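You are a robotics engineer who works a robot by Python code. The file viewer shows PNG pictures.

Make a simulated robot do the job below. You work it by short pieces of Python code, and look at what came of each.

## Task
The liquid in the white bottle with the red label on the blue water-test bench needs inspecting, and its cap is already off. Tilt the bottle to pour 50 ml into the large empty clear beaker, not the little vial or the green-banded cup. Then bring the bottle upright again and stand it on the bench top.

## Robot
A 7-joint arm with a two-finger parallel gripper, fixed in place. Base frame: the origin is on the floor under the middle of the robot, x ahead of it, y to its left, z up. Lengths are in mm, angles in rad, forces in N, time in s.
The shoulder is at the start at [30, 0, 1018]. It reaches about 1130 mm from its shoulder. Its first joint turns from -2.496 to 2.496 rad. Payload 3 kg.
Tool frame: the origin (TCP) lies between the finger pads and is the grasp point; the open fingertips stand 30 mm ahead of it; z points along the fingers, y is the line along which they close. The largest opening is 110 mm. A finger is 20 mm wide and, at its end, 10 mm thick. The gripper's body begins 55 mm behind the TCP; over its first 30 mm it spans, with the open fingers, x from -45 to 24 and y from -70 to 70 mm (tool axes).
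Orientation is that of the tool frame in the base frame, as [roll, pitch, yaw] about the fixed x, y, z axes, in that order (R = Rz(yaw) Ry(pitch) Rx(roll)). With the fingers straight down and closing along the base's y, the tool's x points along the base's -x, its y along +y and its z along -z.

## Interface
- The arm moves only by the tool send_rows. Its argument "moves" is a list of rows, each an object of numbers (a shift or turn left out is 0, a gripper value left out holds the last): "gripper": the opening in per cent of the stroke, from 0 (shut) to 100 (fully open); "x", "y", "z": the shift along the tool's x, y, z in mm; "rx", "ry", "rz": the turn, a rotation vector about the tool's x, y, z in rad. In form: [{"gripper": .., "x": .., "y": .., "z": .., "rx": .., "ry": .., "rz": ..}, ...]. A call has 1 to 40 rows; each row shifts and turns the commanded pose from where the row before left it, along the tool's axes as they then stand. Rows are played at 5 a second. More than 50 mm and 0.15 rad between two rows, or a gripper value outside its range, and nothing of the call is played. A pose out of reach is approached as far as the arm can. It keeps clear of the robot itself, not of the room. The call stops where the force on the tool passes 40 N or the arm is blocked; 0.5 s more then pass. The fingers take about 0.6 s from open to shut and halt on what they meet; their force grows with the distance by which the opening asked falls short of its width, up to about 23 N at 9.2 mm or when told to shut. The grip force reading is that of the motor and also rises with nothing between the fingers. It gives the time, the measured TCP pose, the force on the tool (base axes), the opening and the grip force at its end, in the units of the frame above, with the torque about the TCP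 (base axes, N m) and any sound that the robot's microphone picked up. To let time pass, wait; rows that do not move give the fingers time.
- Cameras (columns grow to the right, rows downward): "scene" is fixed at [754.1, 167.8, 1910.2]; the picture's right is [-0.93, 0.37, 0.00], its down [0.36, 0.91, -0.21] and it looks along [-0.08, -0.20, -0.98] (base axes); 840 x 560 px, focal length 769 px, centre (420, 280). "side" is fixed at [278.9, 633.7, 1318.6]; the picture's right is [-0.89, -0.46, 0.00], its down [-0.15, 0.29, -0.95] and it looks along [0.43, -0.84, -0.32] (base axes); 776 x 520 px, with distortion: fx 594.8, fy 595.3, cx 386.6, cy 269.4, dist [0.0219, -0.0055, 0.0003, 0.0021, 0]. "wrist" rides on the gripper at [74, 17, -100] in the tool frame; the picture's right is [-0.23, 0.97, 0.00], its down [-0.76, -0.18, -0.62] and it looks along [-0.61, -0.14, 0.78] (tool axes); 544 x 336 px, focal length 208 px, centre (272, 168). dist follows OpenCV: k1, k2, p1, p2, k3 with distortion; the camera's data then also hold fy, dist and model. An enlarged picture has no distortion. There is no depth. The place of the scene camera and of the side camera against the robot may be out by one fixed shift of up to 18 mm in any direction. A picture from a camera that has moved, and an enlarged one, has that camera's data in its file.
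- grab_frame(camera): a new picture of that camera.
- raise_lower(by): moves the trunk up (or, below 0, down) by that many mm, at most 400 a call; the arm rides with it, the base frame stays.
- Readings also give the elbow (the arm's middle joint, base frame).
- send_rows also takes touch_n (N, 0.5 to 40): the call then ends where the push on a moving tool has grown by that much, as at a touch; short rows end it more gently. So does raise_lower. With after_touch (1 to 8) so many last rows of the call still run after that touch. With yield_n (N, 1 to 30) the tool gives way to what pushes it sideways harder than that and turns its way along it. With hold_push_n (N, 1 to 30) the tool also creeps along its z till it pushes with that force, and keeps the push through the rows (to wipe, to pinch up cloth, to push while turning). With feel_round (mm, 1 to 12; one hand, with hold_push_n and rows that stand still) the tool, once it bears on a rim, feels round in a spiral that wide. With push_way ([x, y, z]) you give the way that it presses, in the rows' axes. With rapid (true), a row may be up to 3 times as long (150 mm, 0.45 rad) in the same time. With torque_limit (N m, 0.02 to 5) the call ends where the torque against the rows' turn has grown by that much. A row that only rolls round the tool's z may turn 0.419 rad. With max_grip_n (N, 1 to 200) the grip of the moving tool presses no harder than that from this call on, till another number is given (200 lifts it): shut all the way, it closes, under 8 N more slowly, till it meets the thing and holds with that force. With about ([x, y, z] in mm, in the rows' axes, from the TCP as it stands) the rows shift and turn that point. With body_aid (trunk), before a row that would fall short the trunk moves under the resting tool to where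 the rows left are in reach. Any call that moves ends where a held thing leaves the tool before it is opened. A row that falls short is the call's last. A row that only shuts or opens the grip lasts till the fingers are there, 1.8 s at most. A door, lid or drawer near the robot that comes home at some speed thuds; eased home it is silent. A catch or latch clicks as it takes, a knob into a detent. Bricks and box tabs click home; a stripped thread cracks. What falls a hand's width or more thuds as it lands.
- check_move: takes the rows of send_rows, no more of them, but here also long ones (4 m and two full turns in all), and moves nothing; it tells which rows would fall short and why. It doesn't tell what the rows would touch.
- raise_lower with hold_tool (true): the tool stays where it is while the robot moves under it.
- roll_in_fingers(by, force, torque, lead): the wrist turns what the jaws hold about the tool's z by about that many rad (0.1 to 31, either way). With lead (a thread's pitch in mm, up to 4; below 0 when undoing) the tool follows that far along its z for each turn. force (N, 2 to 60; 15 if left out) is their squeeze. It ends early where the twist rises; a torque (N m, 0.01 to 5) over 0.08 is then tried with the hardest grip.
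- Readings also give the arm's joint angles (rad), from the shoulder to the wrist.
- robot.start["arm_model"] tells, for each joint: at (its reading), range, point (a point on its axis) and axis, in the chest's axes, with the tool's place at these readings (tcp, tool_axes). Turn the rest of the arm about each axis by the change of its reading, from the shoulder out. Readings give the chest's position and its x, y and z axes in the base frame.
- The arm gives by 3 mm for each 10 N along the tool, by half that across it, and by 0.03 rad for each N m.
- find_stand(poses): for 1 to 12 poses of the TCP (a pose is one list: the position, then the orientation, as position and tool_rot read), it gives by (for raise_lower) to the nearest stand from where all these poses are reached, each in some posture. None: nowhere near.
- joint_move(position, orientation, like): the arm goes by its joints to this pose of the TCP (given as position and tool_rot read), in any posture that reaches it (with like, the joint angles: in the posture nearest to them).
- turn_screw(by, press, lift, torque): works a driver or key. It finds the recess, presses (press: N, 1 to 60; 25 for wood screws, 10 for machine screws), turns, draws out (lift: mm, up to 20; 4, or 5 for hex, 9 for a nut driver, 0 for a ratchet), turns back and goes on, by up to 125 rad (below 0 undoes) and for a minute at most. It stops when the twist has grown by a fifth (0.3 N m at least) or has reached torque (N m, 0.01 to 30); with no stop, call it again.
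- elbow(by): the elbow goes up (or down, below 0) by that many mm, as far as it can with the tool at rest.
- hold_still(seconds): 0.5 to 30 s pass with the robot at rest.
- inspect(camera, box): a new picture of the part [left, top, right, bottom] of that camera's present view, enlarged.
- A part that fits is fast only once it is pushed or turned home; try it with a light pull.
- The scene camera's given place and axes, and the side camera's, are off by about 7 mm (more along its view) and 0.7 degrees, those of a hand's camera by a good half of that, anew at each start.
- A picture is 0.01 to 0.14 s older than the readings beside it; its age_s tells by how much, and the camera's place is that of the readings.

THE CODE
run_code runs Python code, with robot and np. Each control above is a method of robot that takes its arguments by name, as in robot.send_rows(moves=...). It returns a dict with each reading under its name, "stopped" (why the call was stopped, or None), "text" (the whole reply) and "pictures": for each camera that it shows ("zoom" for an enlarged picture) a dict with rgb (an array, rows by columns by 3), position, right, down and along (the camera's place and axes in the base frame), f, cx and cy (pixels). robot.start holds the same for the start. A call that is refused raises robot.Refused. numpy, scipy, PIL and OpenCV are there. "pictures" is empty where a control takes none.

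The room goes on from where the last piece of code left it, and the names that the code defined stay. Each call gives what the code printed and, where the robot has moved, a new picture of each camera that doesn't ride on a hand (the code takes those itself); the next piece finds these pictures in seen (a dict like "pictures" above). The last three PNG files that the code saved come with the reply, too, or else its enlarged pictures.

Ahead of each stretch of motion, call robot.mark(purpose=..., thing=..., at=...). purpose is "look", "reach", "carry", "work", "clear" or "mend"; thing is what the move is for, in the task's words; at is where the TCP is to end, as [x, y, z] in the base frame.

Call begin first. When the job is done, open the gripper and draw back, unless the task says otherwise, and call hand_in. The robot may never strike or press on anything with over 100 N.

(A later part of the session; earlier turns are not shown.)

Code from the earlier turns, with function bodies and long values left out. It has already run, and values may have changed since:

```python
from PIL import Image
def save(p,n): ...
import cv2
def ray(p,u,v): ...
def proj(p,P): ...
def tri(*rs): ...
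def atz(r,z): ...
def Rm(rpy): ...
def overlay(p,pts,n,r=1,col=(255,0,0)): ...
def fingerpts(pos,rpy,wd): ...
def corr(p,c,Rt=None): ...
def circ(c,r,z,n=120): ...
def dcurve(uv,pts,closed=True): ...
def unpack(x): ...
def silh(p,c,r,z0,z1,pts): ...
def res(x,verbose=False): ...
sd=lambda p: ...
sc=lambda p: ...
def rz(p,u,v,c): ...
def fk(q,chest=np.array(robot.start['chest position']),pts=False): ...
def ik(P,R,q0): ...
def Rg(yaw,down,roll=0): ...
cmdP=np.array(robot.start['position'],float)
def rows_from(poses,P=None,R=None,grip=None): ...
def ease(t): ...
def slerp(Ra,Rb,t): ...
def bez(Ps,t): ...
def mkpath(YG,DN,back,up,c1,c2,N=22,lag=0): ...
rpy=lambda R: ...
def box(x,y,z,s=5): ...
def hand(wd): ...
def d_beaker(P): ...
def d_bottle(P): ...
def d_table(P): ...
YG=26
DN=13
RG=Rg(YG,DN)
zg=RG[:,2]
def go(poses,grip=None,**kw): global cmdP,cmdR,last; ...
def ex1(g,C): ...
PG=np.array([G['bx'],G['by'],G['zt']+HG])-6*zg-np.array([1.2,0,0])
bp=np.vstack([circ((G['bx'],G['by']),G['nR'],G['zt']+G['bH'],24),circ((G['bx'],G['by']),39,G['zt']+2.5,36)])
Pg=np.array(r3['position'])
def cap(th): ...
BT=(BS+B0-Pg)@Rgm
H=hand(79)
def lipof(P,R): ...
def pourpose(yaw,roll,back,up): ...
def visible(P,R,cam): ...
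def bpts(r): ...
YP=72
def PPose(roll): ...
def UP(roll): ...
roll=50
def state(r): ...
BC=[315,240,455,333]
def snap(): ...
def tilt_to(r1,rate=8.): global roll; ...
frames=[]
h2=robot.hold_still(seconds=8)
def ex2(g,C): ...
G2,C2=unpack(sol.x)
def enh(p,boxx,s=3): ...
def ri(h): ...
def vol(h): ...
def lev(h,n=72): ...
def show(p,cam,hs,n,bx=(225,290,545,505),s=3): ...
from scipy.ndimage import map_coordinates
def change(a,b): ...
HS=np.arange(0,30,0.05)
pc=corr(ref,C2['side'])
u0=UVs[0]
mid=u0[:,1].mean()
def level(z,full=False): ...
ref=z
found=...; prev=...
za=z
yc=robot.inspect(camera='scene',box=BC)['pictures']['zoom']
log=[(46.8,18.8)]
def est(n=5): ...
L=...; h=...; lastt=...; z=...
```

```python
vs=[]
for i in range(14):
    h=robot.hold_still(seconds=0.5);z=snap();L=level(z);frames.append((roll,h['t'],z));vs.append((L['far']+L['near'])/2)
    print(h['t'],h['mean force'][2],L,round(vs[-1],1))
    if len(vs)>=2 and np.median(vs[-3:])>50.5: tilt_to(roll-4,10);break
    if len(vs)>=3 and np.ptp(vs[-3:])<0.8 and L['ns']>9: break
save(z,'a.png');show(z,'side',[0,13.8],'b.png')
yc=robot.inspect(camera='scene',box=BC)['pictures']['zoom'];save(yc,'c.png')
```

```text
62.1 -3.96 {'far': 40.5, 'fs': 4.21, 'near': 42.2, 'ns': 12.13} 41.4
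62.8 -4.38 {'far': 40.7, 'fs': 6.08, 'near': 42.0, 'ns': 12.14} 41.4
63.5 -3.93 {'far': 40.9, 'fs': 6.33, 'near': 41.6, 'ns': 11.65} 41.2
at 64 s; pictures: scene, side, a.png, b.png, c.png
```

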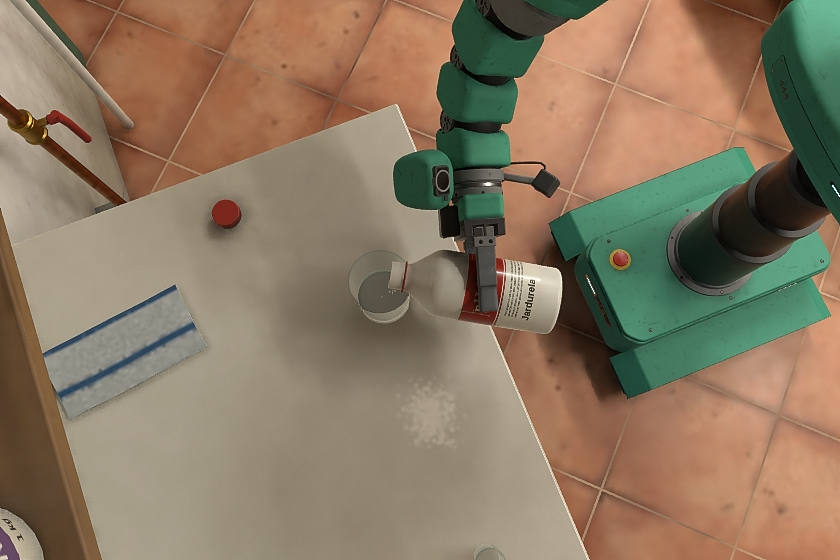

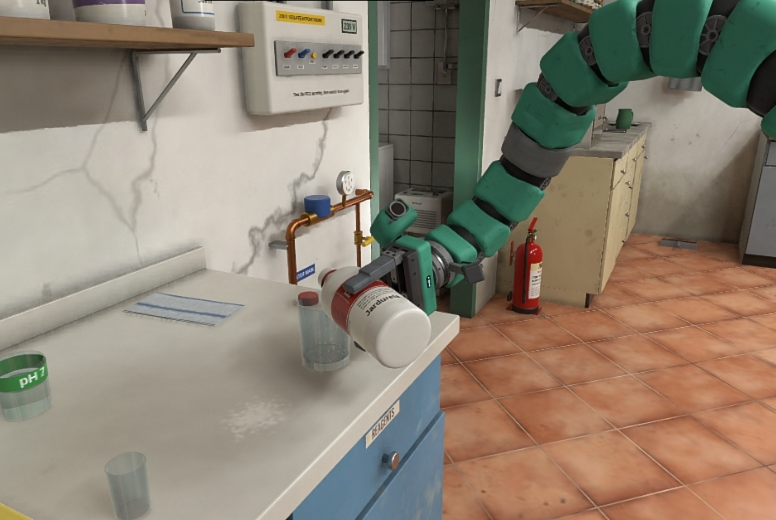

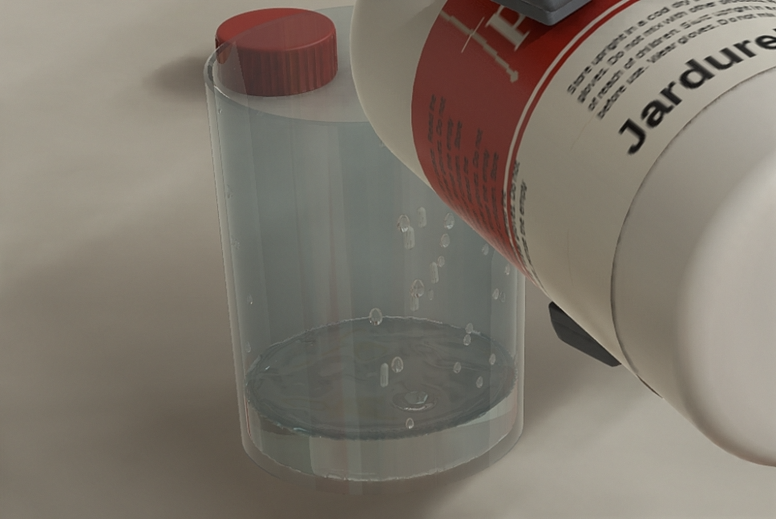

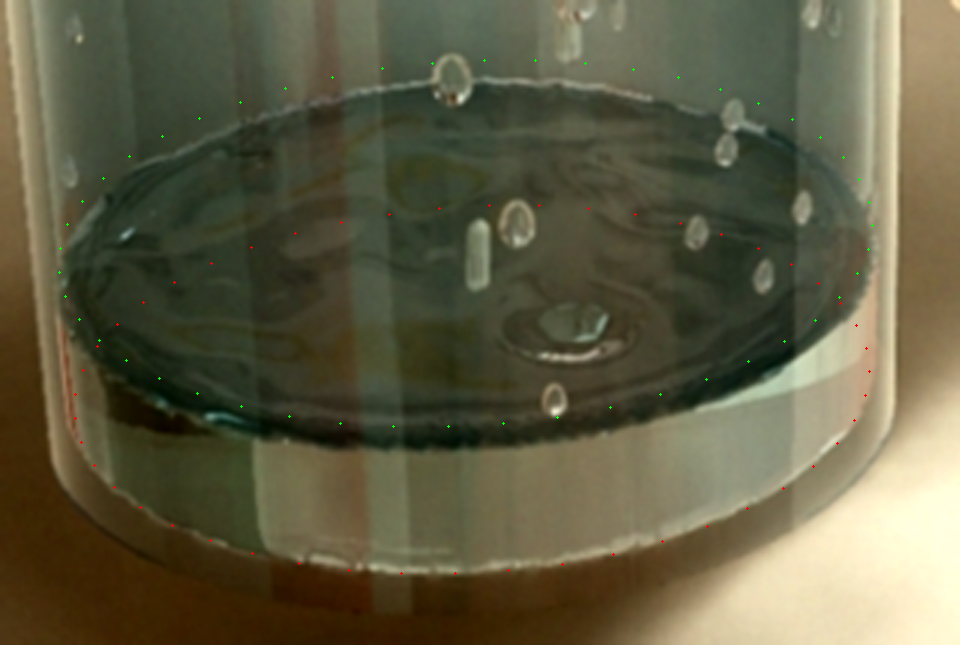

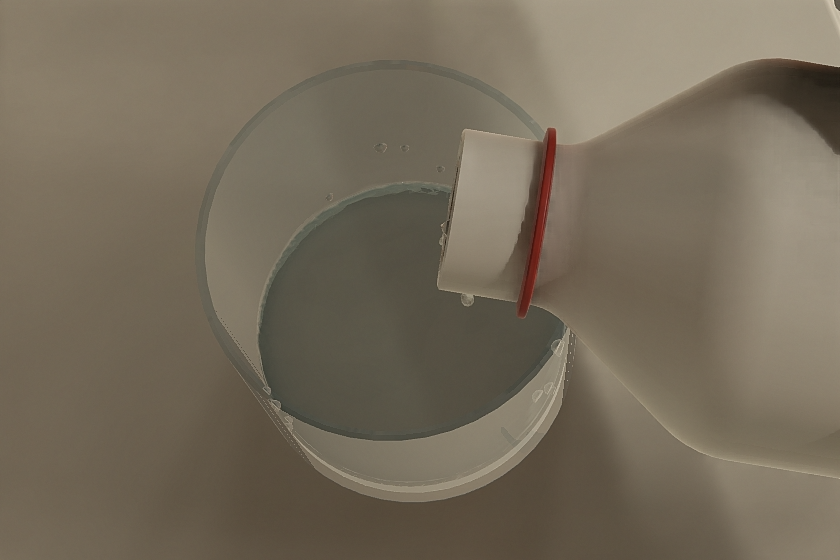

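```python
z=snap();L=level(z);print(L)
d=float(np.clip((51-L['near'])/22,0.1,0.4));tilt_to(roll+d,1.0)
vs=[]
for i in range(14):
    h=robot.hold_still(seconds=0.5);z=snap();L=level(z);frames.append((roll,h['t'],z));vs.append((L['far']+L['near'])/2)
    print(h['t'],h['mean force'][2],L,round(vs[-1],1))
    if len(vs)>=3 and np.median(vs[-3:])>50.3: tilt_to(roll-6,10);break
    if len(vs)>=5 and np.ptp(vs[-3:])<0.6 and L['ns']>9: break
z=snap();print(level(z));save(z,'a.png');show(z,'side',[0,13.8],'b.png')
```

```text
{'far': 41.6, 'fs': 4.41, 'near': 44.4, 'ns': 11.04}
t 66.6 stopped None pos [621.5, 12.8, 1010.9] err [ 0.9 -1.   2.4] [-0.0049  0.0014  0.0037] F [0.3, 0.0, -5.1] M [-0.01, -0.06, -0.02] w 79.0 23.4
    tilt 84.62 lip [-12.7   7.4  24.3] clear 13.3
67.1 -3.75 {'far': 54.5, 'fs': 9.62, 'near': 46.6, 'ns': 11.42} 50.5
67.9 -3.85 {'far': 56.0, 'fs': 9.71, 'near': 48.8, 'ns': 7.47} 52.4
68.6 -3.59 {'far': 56.6, 'fs': 9.96, 'near': 53.1, 'ns': 10.72} 54.9
t 69.8 stopped None pos [619.2, 10.4, 1002.1] err [-0.  -1.2  2.7] [ 0.0027  0.0012 -0.0025] F [0.0, -0.6, -3.6] M [-0.06, -0.03, 0.01] w 79.0 22.5
    tilt 79.10 lip [-14.2   6.3  26. ] clear 11.8
{'far': 56.8, 'fs': 9.61, 'near': 49.9, 'ns': 11.26}
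at 70 s; pictures: scene, side, a.png, b.png
```

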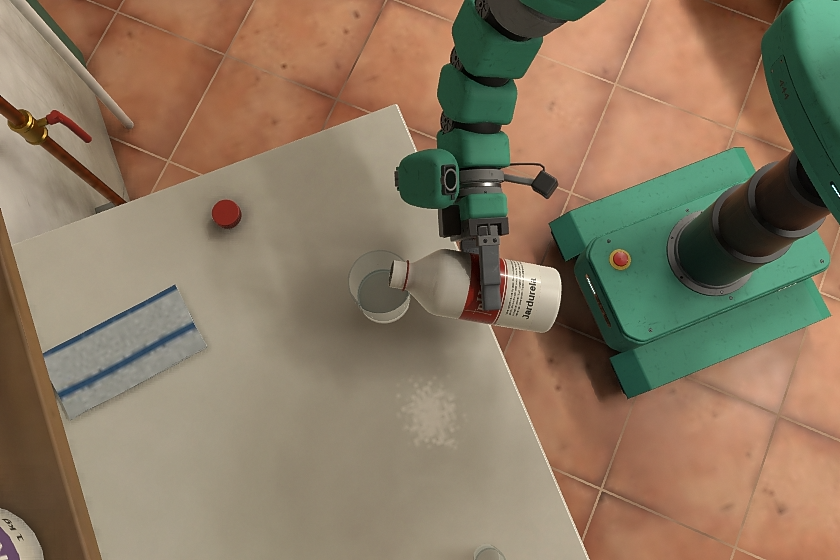

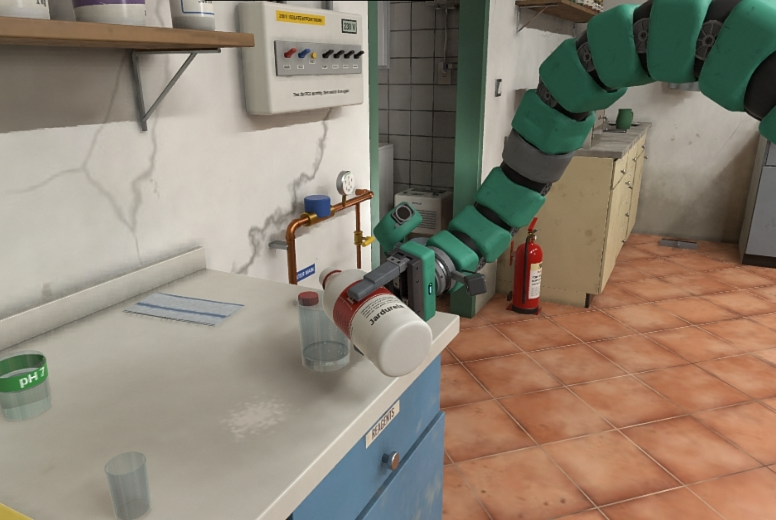

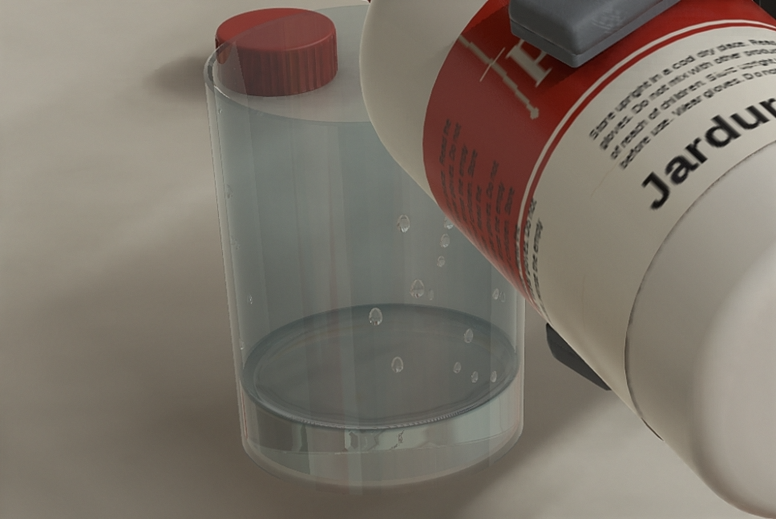

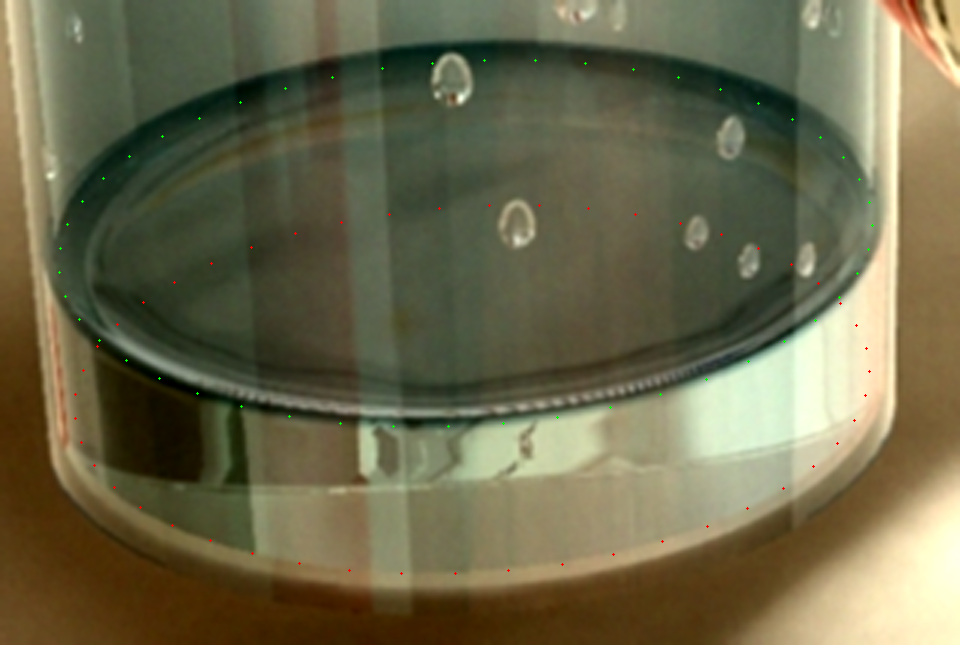

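```python
h3=robot.hold_still(seconds=8);print(h3['mean force'],h2['mean force'],(h3['mean force'][2]-h2['mean force'][2])/9.81*1000)
z=snap();print(level(z));save(z,'a.png');show(z,'side',[0,13.8],'b.png')
f,n=level(z,True)
from scipy.signal import find_peaks
for nm,a in(('far',f),('near',n)): print(nm,[(round(float(HS[i]),2),round(float(a[i]),1)) for i in find_peaks(a,height=1.5)[0]])
yc=robot.inspect(camera='scene',box=BC)['pictures']['zoom'];show(yc,'scene',[0,13.8],'c.png',(230,160,600,520),2)
```

```text
[0.03, 0.01, -4.14] [-0.01, 0.04, -4.53] 39.755351681957244
{'far': 51.8, 'fs': 8.14, 'near': 52.1, 'ns': 13.97}
far [(0.65, 1.7), (13.05, 4.5), (14.25, 8.1)]
near [(14.35, 14.0)]
at 78 s; pictures: scene, side, a.png, b.png, c.png
```

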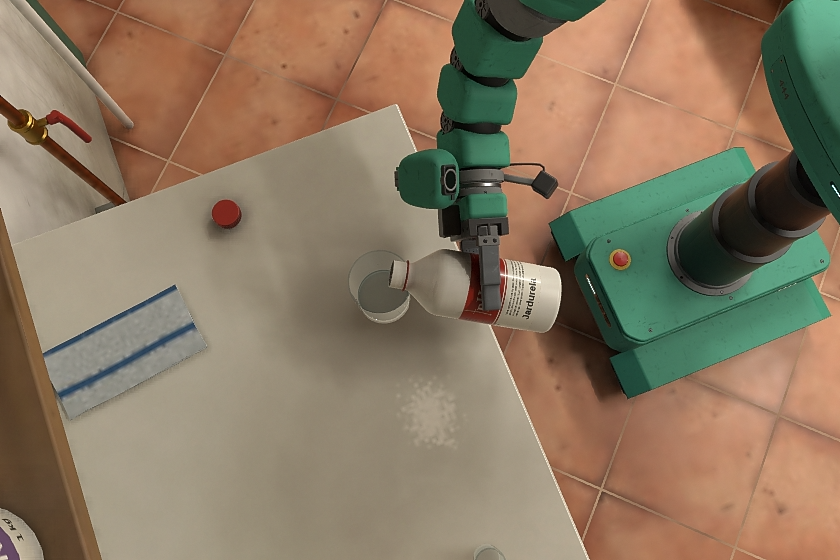

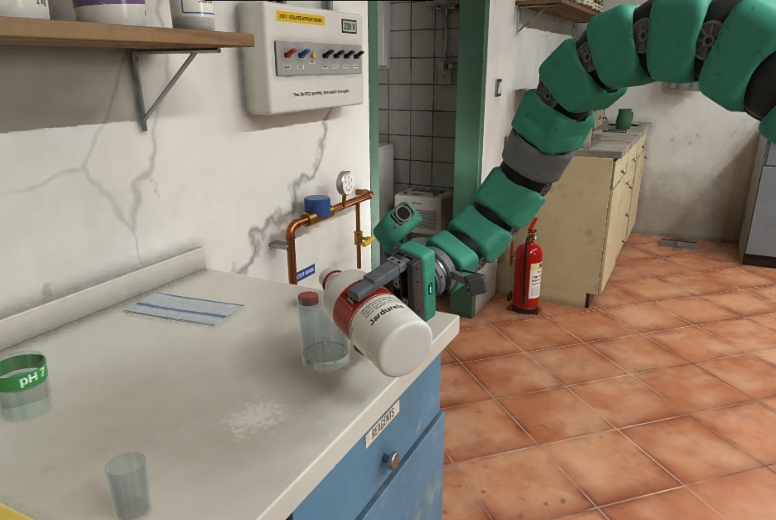

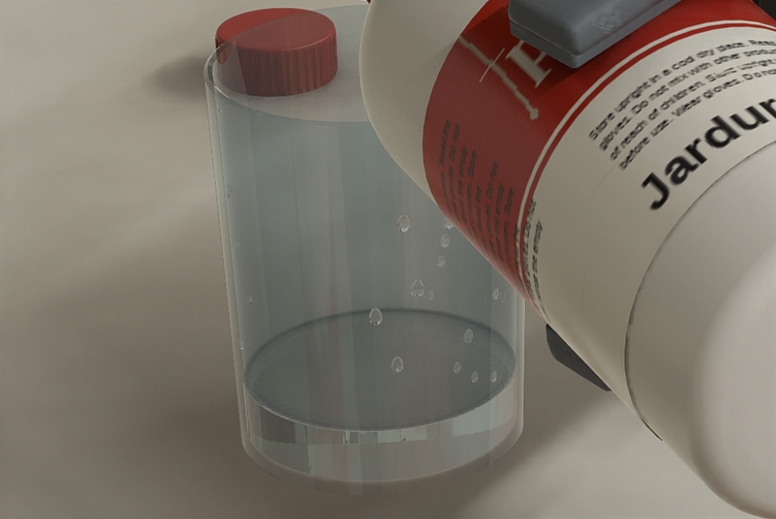

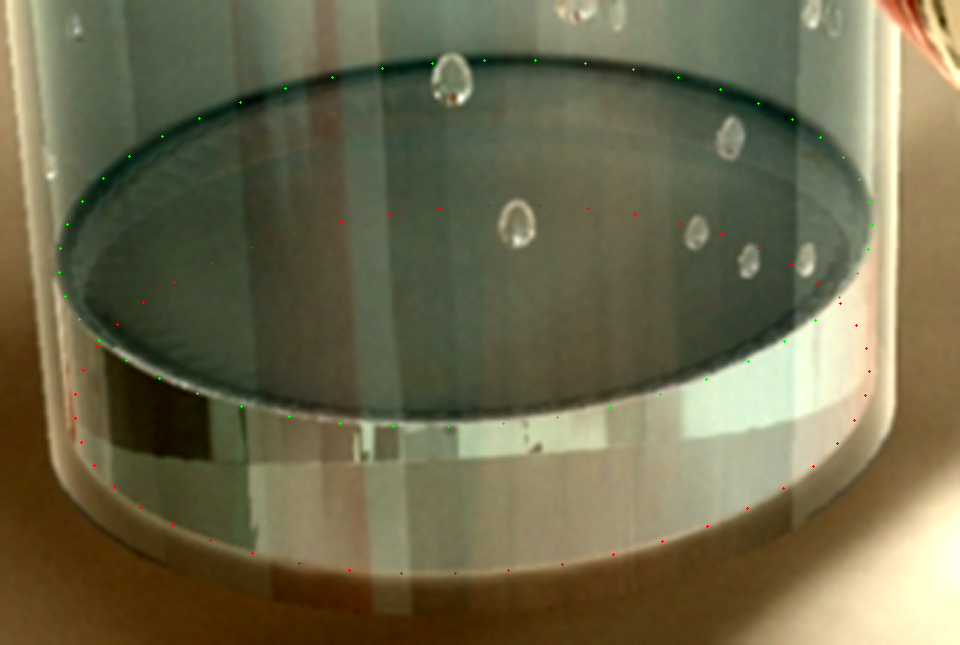

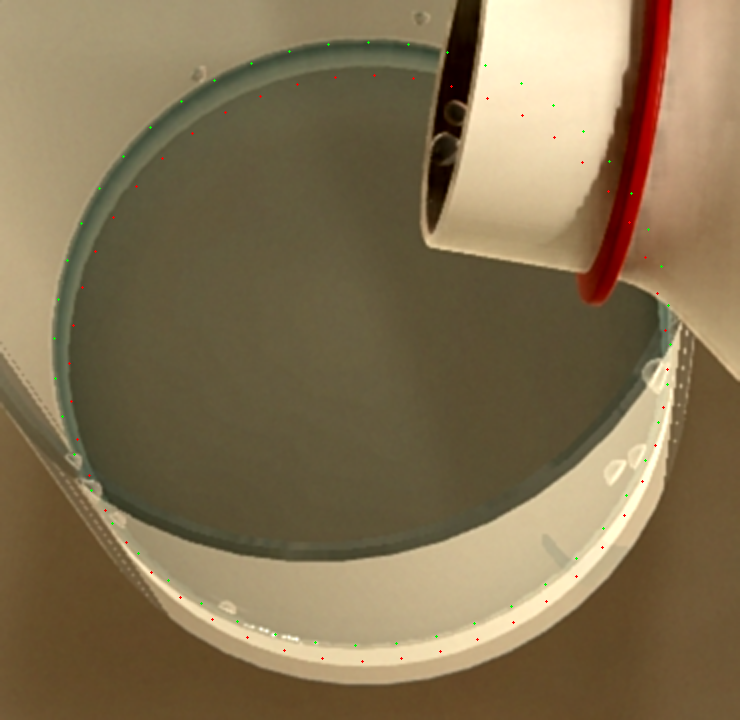

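```python
A=np.mean([snap()['rgb'].astype(np.float32) for i in range(8)],0)
Cc=np.mean([robot.inspect(camera='scene',box=BC)['pictures']['zoom']['rgb'].astype(np.float32) for i in range(6)],0)
def big(a,bx,s,lo=None,hi=None):
    a=a[bx[1]:bx[3],bx[0]:bx[2]]
    if lo is None: lo,hi=np.percentile(a,[1,90])
    return Image.fromarray(np.clip((cv2.resize(a,None,fx=s,fy=s,interpolation=cv2.INTER_CUBIC)-lo)/(hi-lo)*255,0,255).astype('uint8'))
big(A,(235,295,400,450),6,55,105).save('a.png');big(A,(370,295,535,450),6,55,105).save('b.png')
big(Cc,(250,170,450,340),5).save('c.png')
# profile along the diameter that points at the camera
kc=np.array([G2['kx'],G2['ky']]);e=kc-pc['position'][:2];e/=np.linalg.norm(e);zf=G2['zt']+G2['kb']
def samp(img,cam,r,h,angs):
    a0=np.arctan2(e[1],e[0])+np.radians(angs);uv=proj(cam,np.stack([kc[0]+r*np.cos(a0),kc[1]+r*np.sin(a0),np.full(len(a0),zf+h)],1))-.5
    return np.array([np.median(map_coordinates(img[...,c],[uv[:,1],uv[:,0]],order=1)) for c in range(3)])
print('far');
for h in np.arange(15.5,3,-.25): print(h,samp(A,pc,ri(14),h,np.linspace(-14,-2,25)).round(1),end=' | ')
print('\nnear')
for h in np.arange(17.5,-2,-.25): print(h,samp(A,pc,ri(h),h,180+np.linspace(-4,14,25)).mean().round(1),end=' | ')
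```

```text
far
15.5 [102.  103.4  96.5] | 15.25 [101.5 102.8  95.7] | 15.0 [100.7 102.   95.1] | 14.75 [ 98.4 100.2  93.5] | 14.5 [93.3 96.  89.5] | 14.25 [87.8 91.2 85.3] | 14.0 [81.1 84.8 79.8] | 13.75 [77.1 80.8 76.3] | 13.5 [77.9 81.3 77.2] | 13.25 [82.3 85.5 81. ] | 13.0 [86.4 90.2 85.2] | 12.75 [89.2 92.7 87.6] | 12.5 [91.  94.1 89.2] | 12.25 [92.3 95.4 90. ] | 12.0 [94.1 97.  91.4] | 11.75 [96.  98.7 93.1] | 11.5 [96.9 99.3 93.5] | 11.25 [96.9 99.4 93.4] | 11.0 [97.2 99.4 93.4] | 10.75 [97.5 99.7 93.7] | 10.5 [97.7 99.8 93.9] | 10.25 [97.8 99.8 93.8] | 10.0 [97.8 99.7 93.6] | 9.75 [97.9 99.7 93.6] | 9.5 [98.1 99.6 93.2] | 9.25 [98.2 99.4 92.8] | 9.0 [98.8 99.7 93.1] | 8.75 [ 99.7 100.7  94. ] | 8.5 [100.1 100.9  94.1] | 8.25 [100.1 100.7  94.1] | 8.0 [ 99.9 100.8  94. ] | 7.75 [ 99.6 100.6  93.8] | 7.5 [98.5 99.8 93.2] | 7.25 [98.  99.6 93.1] | 7.0 [97.9 99.9 93.3] | 6.75 [97.9 99.9 93.5] | 6.5 [97.8 99.8 93.4] | 6.25 [97.9 99.7 93.4] | 6.0 [98.1 99.8 93.4] | 5.75 [ 98.8 100.5  93.8] | 5.5 [ 99.3 100.7  93.9] | 5.25 [ 99.3 100.6  93.8] | 5.0 [ 99.2 100.4  93.5] | 4.75 [ 99.  100.2  93.4] | 4.5 [99.  99.8 93.2] | 4.25 [98.7 99.7 93. ] | 4.0 [99.1 99.8 92.9] | 3.75 [98.7 99.4 92.6] | 3.5 [98.4 99.  92.1] | 3.25 [98.1 98.8 91.9] | 
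near
17.5 91.1 | 17.25 90.7 | 17.0 90.7 | 16.75 90.4 | 16.5 90.1 | 16.25 89.7 | 16.0 89.5 | 15.75 89.5 | 15.5 89.0 | 15.25 85.5 | 15.0 84.5 | 14.75 87.3 | 14.5 91.2 | 14.25 102.8 | 14.0 119.3 | 13.75 124.3 | 13.5 123.3 | 13.25 123.3 | 13.0 123.7 | 12.75 124.2 | 12.5 124.1 | 12.25 124.3 | 12.0 124.3 | 11.75 124.2 | 11.5 124.3 | 11.25 124.1 | 11.0 123.8 | 10.75 115.0 | 10.5 108.0 | 10.25 106.3 | 10.0 107.3 | 9.75 107.2 | 9.5 107.1 | 9.25 107.0 | 9.0 107.0 | 8.75 107.2 | 8.5 107.1 | 8.25 106.9 | 8.0 106.8 | 7.75 106.6 | 7.5 106.4 | 7.25 106.1 | 7.0 106.1 | 6.75 106.4 | 6.5 106.0 | 6.25 105.7 | 6.0 105.8 | 5.75 106.0 | 5.5 105.9 | 5.25 106.2 | 5.0 106.3 | 4.75 106.3 | 4.5 106.2 | 4.25 106.3 | 4.0 106.0 | 3.75 106.1 | 3.5 106.2 | 3.25 106.2 | 3.0 106.3 | 2.75 106.2 | 2.5 106.2 | 2.25 106.3 | 2.0 106.2 | 1.75 106.3 | 1.5 106.2 | 1.25 105.9 | 1.0 105.9 | 0.75 105.6 | 0.5 106.6 | 0.25 109.3 | 0.0 110.2 | -0.25 104.2 | -0.5 96.2 | -0.75 92.3 | -1.0 89.7 | -1.25 87.7 | -1.5 86.0 | -1.75 85.4 |
at 78 s; pictures: a.png, b.png, c.png
```

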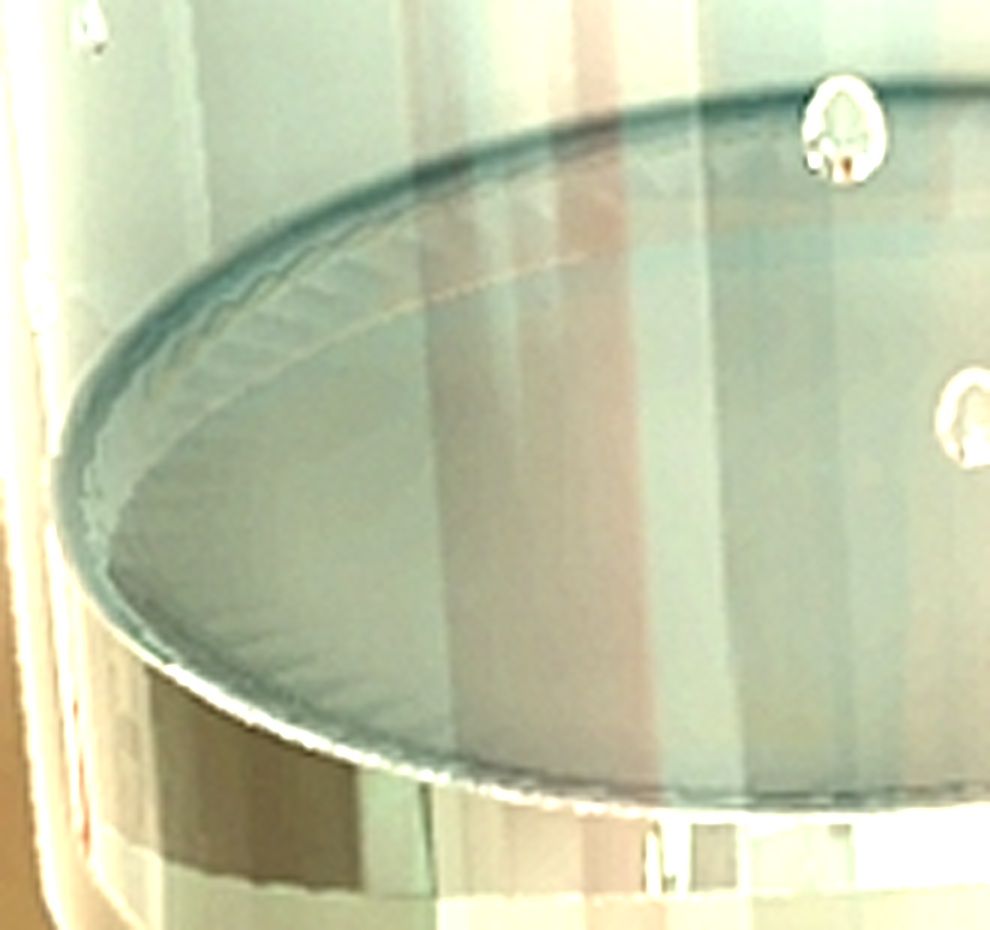

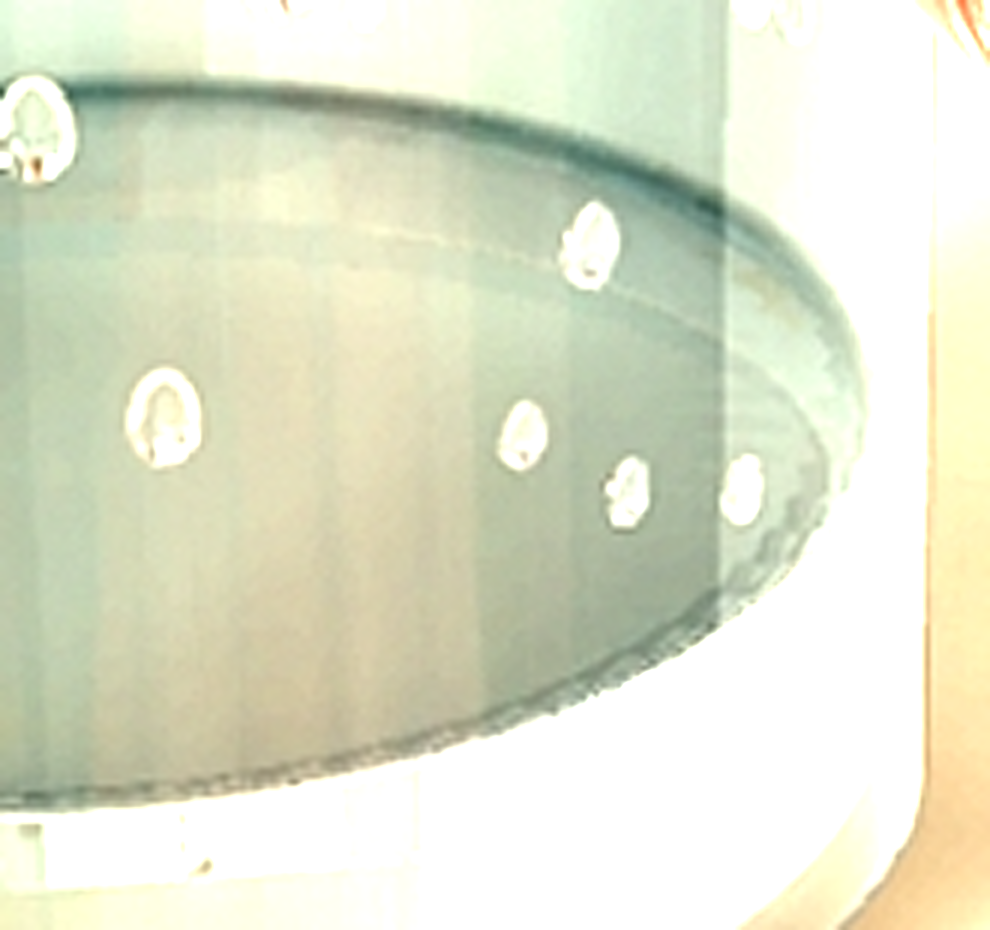

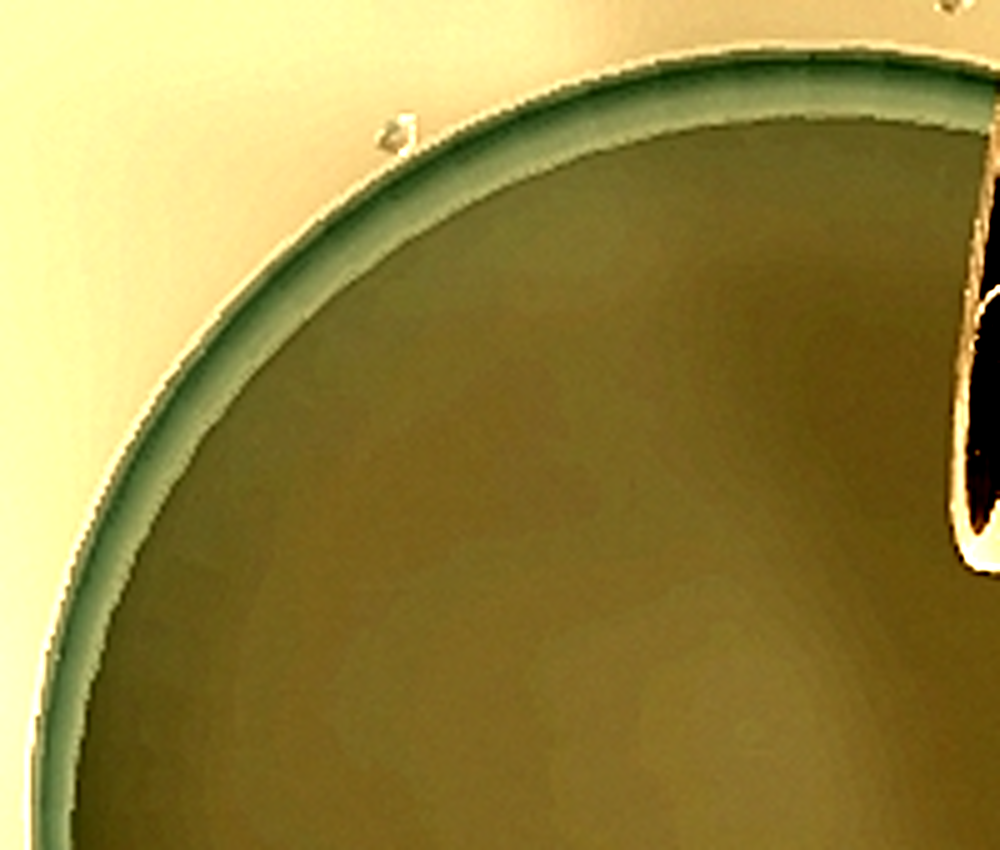

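```python
from scipy.ndimage import gaussian_filter1d
Pe,Re=PPose(50);PH=PG+[0,0,9]
X=[np.r_[PPose(r)[0],YP,r] for r in np.linspace(roll,50,60)]
for s in np.linspace(0,1,160)[1:]:
    w_=max(0,1-s/0.86)
    X.append(np.r_[bez([Pe,Pe+[-4,25,18],PH+[-30,-8,42],PH+[0,0,28],PH],s),YG+(YP-YG)*ease(w_),50*w_**1.7])
X=np.array(X);dl=np.r_[0,np.cumsum(np.linalg.norm(np.diff(X,axis=0)*[1,1,1,1.5,2.2],axis=1))]
n=34;back=[]
for i in range(1,n+1):
    t=i/n;s=(0.75*ease(t)+0.25*t)*dl[-1];x=np.array([np.interp(s,dl,X[:,k]) for k in range(5)])
    back.append((x[:3],Rg(x[3],DN,x[4])))
for P,R in back:
    Q=H@R.T+P;Bq=BT@R.T+P;l,th,a=lipof(P,R)
    print(round(th,1),P.round(0),'hand',round(d_beaker(Q)),round(d_table(Q)),'bottle',round(d_beaker(Bq)),round(d_table(Bq)))
print(robot.check_move(moves=rows_from(back+[(PG,RG),(PG-40*zg,RG),(PG-85*zg,RG)]))['text'])
y2b=robot.inspect(camera='side',box=[260,220,500,400])['pictures']['zoom'];overlay(sd(y2b),bpts(h3),'a.png')
y1b=robot.inspect(camera='scene',box=[330,170,600,350])['pictures']['zoom'];overlay(sc(y1b),bpts(h3),'b.png')
```

```text
78.0 [619.  11. 998.] hand 38 64 bottle 10 73
76.6 [619.  11. 997.] hand 38 63 bottle 10 70
74.9 [619.  10. 995.] hand 39 61 bottle 10 67
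72.8 [619.   9. 994.] hand 39 59 bottle 10 64
70.3 [619.   8. 992.] hand 39 56 bottle 10 60
67.5 [620.   6. 990.] hand 36 54 bottle 10 55
64.3 [621.   4. 989.] hand 34 52 bottle 10 51
61.0 [622.   3. 989.] hand 31 52 bottle 10 45
57.4 [624.   0. 988.] hand 28 52 bottle 10 40
53.6 [626.  -2. 989.] hand 25 54 bottle 11 34
49.8 [629.  -4. 991.] hand 22 57 bottle 11 28
46.0 [630.  -2. 993.] hand 20 61 bottle 16 26
42.2 [630.   3. 996.] hand 20 66 bottle 22 25
38.5 [631.   8. 998.] hand 22 71 bottle 27 25
34.8 [ 633.   14. 1001.] hand 21 76 bottle 31 26
31.3 [ 635.   19. 1003.] hand 21 81 bottle 35 27
28.0 [ 638.   25. 1005.] hand 23 85 bottle 38 28
24.8 [ 642.   31. 1006.] hand 25 82 bottle 40 29
21.8 [ 645.   37. 1007.] hand 26 80 bottle 42 30
18.9 [ 649.   42. 1008.] hand 27 77 bottle 43 31
16.2 [ 653.   48. 1008.] hand 28 75 bottle 44 32
13.6 [ 658.   53. 1009.] hand 29 73 bottle 45 32
11.2 [ 662.   58. 1008.] hand 30 70 bottle 46 33
9.0 [ 667.   62. 1007.] hand 31 68 bottle 46 33
7.0 [ 671.   66. 1006.] hand 32 65 bottle 47 32
5.1 [ 676.   70. 1005.] hand 32 62 bottle 47 32
3.4 [ 680.   73. 1002.] hand 33 59 bottle 48 30
1.9 [ 684.   76. 1000.] hand 33 55 bottle 48 28
0.8 [688.  78. 996.] hand 32 51 bottle 48 25
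0.2 [691.  80. 991.] hand 30 45 bottle 49 21
0.2 [693.  81. 987.] hand 28 40 bottle 49 16
0.2 [694.  81. 982.] hand 27 36 bottle 50 12
0.2 [695.  81. 979.] hand 26 33 bottle 50 9
0.2 [695.  81. 976.] hand 26 30 bottle 50 6
every row is in reach
at 78 s; pictures: scene, side, a.png, b.png
```

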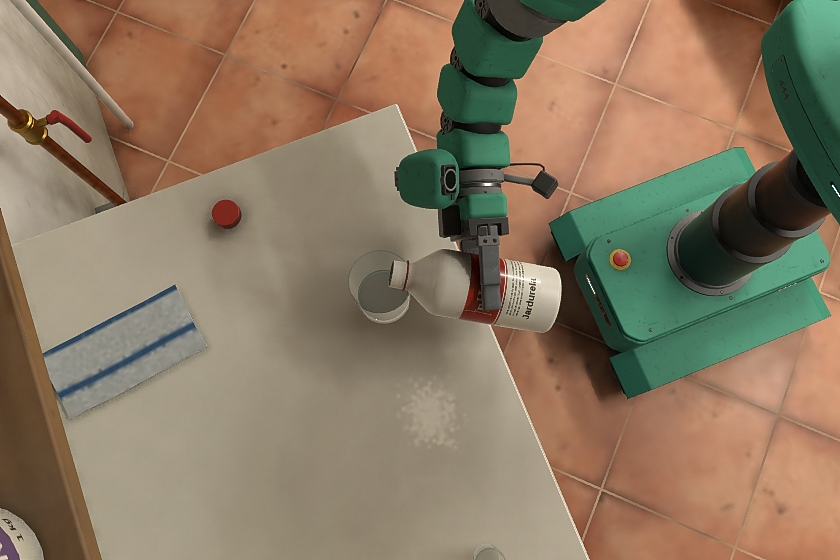

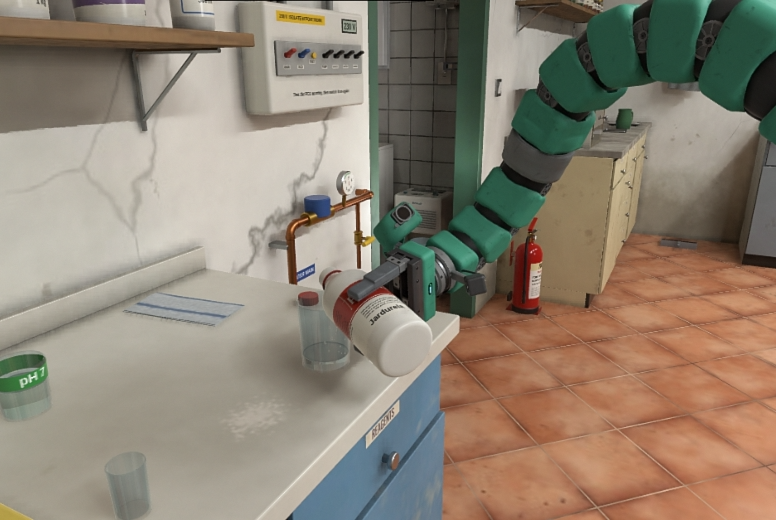

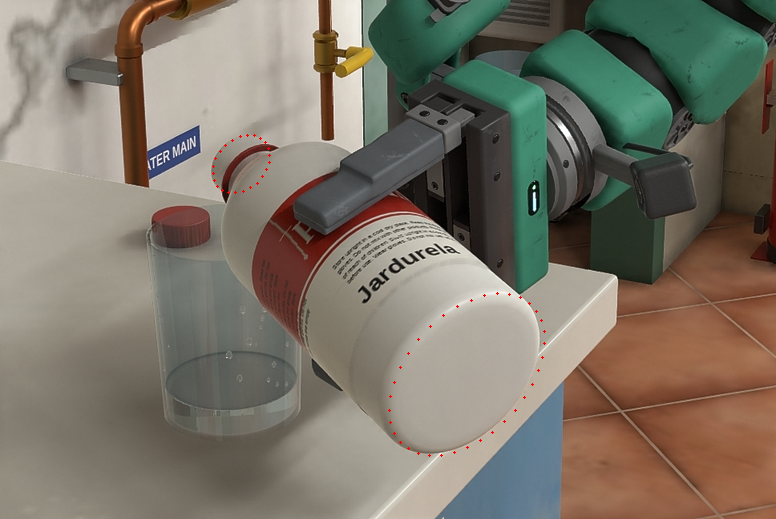

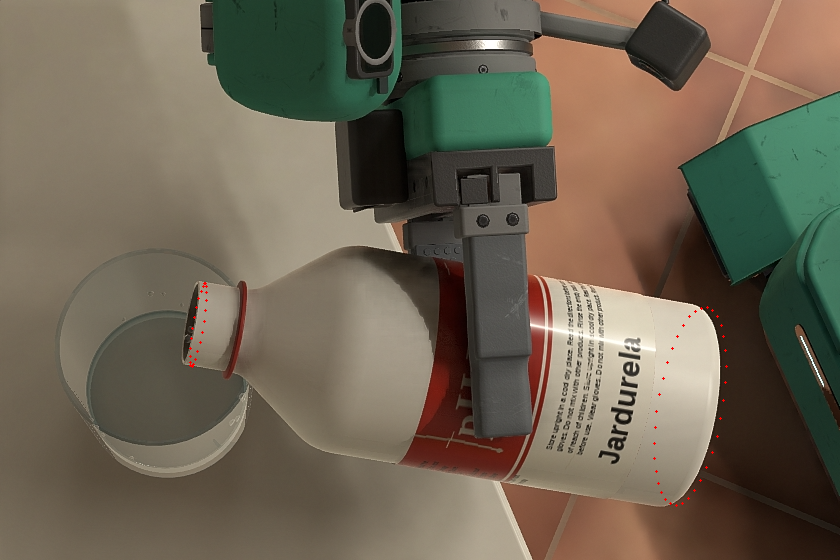

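```python
robot.mark(purpose='carry',thing='white bottle with the red label, upright onto the bench top',at=[float(v) for v in PG])
r6=go(back)
if r6['stopped'] is None:
    gap=r6['position'][2]-Pg[2];print('gap',gap)
    P0=cmdP.copy();tot=gap+3
    r7=go([(P0-[0,0,tot*f],RG) for f in(.2,.4,.55,.68,.78,.86,.93,1)],touch_n=3);print(r7['text'])
y1b=robot.inspect(camera='scene',box=[340,250,550,420])['pictures']['zoom']
y2b=robot.inspect(camera='side',box=[200,250,440,430])['pictures']['zoom']
overlay(sc(y1b),bp,'a.png');overlay(sd(y2b),bp,'b.png')
```

```text
t 85.6 stopped None pos [695.1, 79.8, 977.2] err [ 0.5 -1.4  0.7] [ 0.002  -0.0013  0.0023] F [0.1, 1.5, -4.5] M [0.01, 0.02, 0.0] w 79.0 22.9
gap 7.0
t 87.8 stopped stopped in row 8: the force on the tool changed by as much as was asked; the commanded pose now lies on the row's line, as far along as the tool got pos [694.6, 81.5, 968.4] err [-0.   0.3  1.9] [-0.0008 -0.0016  0.0004] F [0.6, 0.0, -1.7] M [-0.07, 0.01, 0.0] w 79.0 23.1
t: 87.8
position: [694.6, 81.5, 968.4]
tool_rot: [-3.135, 1.345, -2.681]
force: [0.6, 0.0, -1.7]
moment: [-0.07, 0.01, 0.0]
grip_width: 79.0
gripper_force: 23.1
joint angles: [-0.12, 0.325, 0.464, 0.517, -1.004, -0.328, -0.342]
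elbow: [407.3, -123.8, 1224.8]
joints allow a turn about the tool's z of: [3.316, -3.665]
trunk travel left (down, up): [-398.0, 92.0]
chest position: [1.4, -1.3, 1104.6]
chest axes: [[1.0, 0.0, -0.0007], [0.0, 1.0, 0.0], [0.0007, 0.0, 1.0]]
stopped in row 8: the force on the tool changed by as much as was asked; the commanded pose now lies on the row's line, as far along as the tool got
at 88 s; pictures: scene, side, a.png, b.png
```

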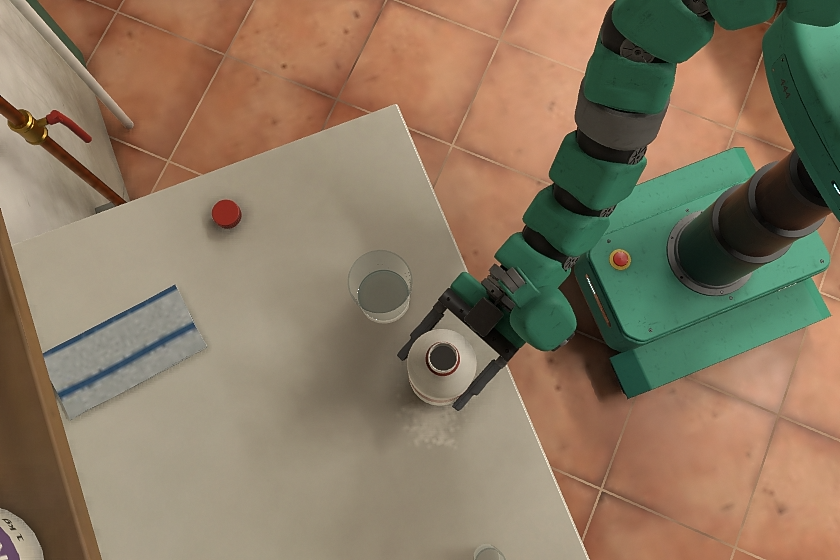

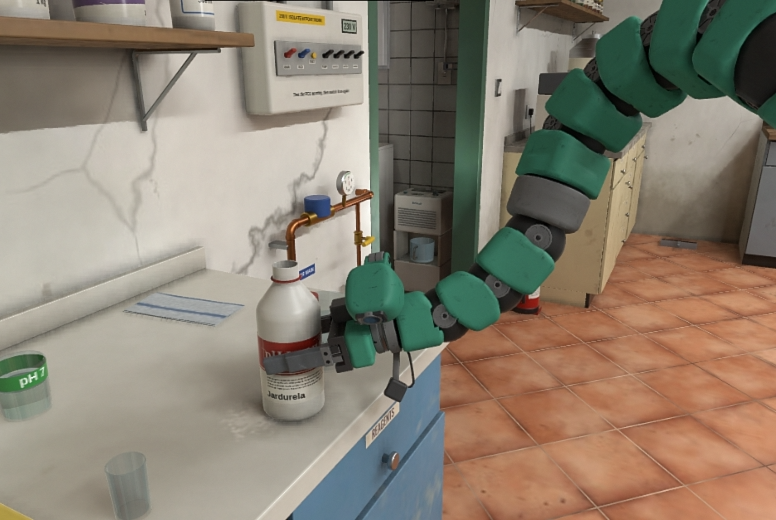

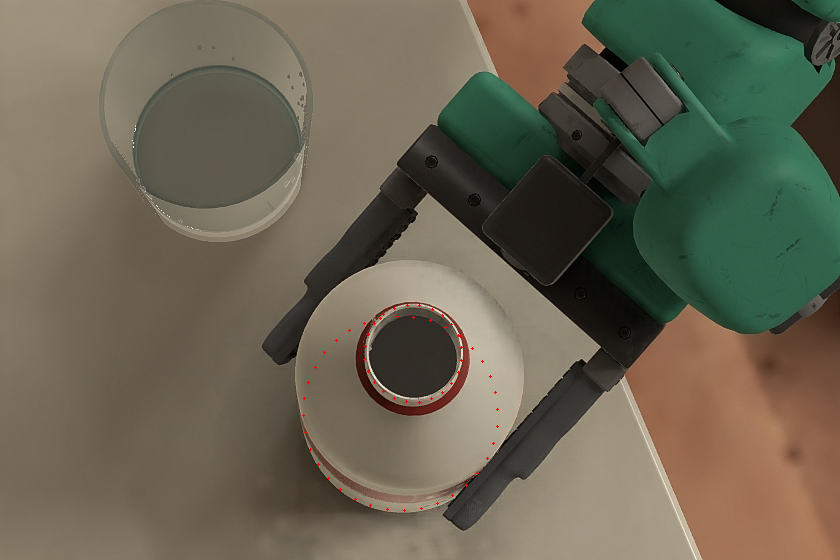

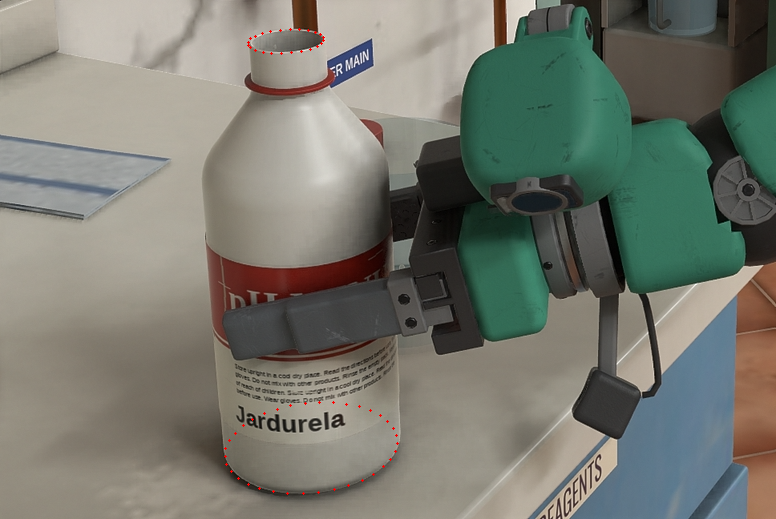

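```python
cmdP=np.array([PG[0],PG[1],r7['position'][2]]);P0=cmdP.copy()
PE=np.array([575,-10,1095.]);n=16;out=[]
for i in range(1,n+1):
    s=ease(i/n)
    out.append((bez([P0,P0-75*zg,P0-110*zg+[0,0,15],PE],s),Rg(YG,DN+27*ease(max(0,(s-.25)/.75)))))
H2=hand(100);dm=[(round(d_beaker(H2@R.T+P)),round(d_bottle(H2@R.T+P)),round(d_table(H2@R.T+P))) for P,R in out];print(dm)
ck=robot.check_move(moves=rows_from(out))['text'];print(ck)
if ck.startswith('every row') and np.min(dm)>=8:
    robot.mark(purpose='clear',thing='white bottle with the red label',at=[float(v) for v in PE])
    r8=go([(P0,RG)]+out,grip=[91]*9+[94,97]+[100]*6);print(r8['text'])
    y1b=robot.inspect(camera='scene',box=[300,230,560,440])['pictures']['zoom']
    y2b=robot.inspect(camera='side',box=[200,250,440,430])['pictures']['zoom']
    save(y1b,'a.png');save(y2b,'b.png');show(snap(),'side',[0,13.8],'c.png')
```

```text
[(22, 9, 26), (22, 9, 31), (22, 9, 40), (22, 10, 51), (24, 14, 64), (26, 20, 79), (29, 28, 98), (35, 37, 108), (44, 46, 117), (55, 57, 128), (68, 72, 141), (82, 90, 155), (95, 101, 168), (106, 106, 179), (114, 110, 187), (116, 111, 190)]
every row is in reach
t 92.5 stopped None pos [574.5, -10.3, 1095.4] err [-0.5 -0.3  0.4] [ 0.0001  0.0008 -0.0027] F [0.9, -0.4, 0.2] M [0.02, 0.02, -0.02] w 109.8 0.0
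t: 92.5
position: [574.5, -10.3, 1095.4]
tool_rot: [3.141, 0.872, -2.691]
force: [0.9, -0.4, 0.2]
moment: [0.02, 0.02, -0.02]
grip_width: 109.8
gripper_force: 0.0
joint angles: [0.208, 0.112, 0.361, 0.592, -0.567, -0.052, -0.527]
elbow: [270.9, -174.0, 1420.4]
joints allow a turn about the tool's z of: [5.411, -4.189]
trunk travel left (down, up): [-398.0, 92.0]
chest position: [1.5, -0.1, 1103.7]
chest axes: [[1.0, 0.0, -0.0005], [0.0, 1.0, 0.0], [0.0005, 0.0, 1.0]]
at 92 s; pictures: scene, side, a.png, b.png, c.png
```

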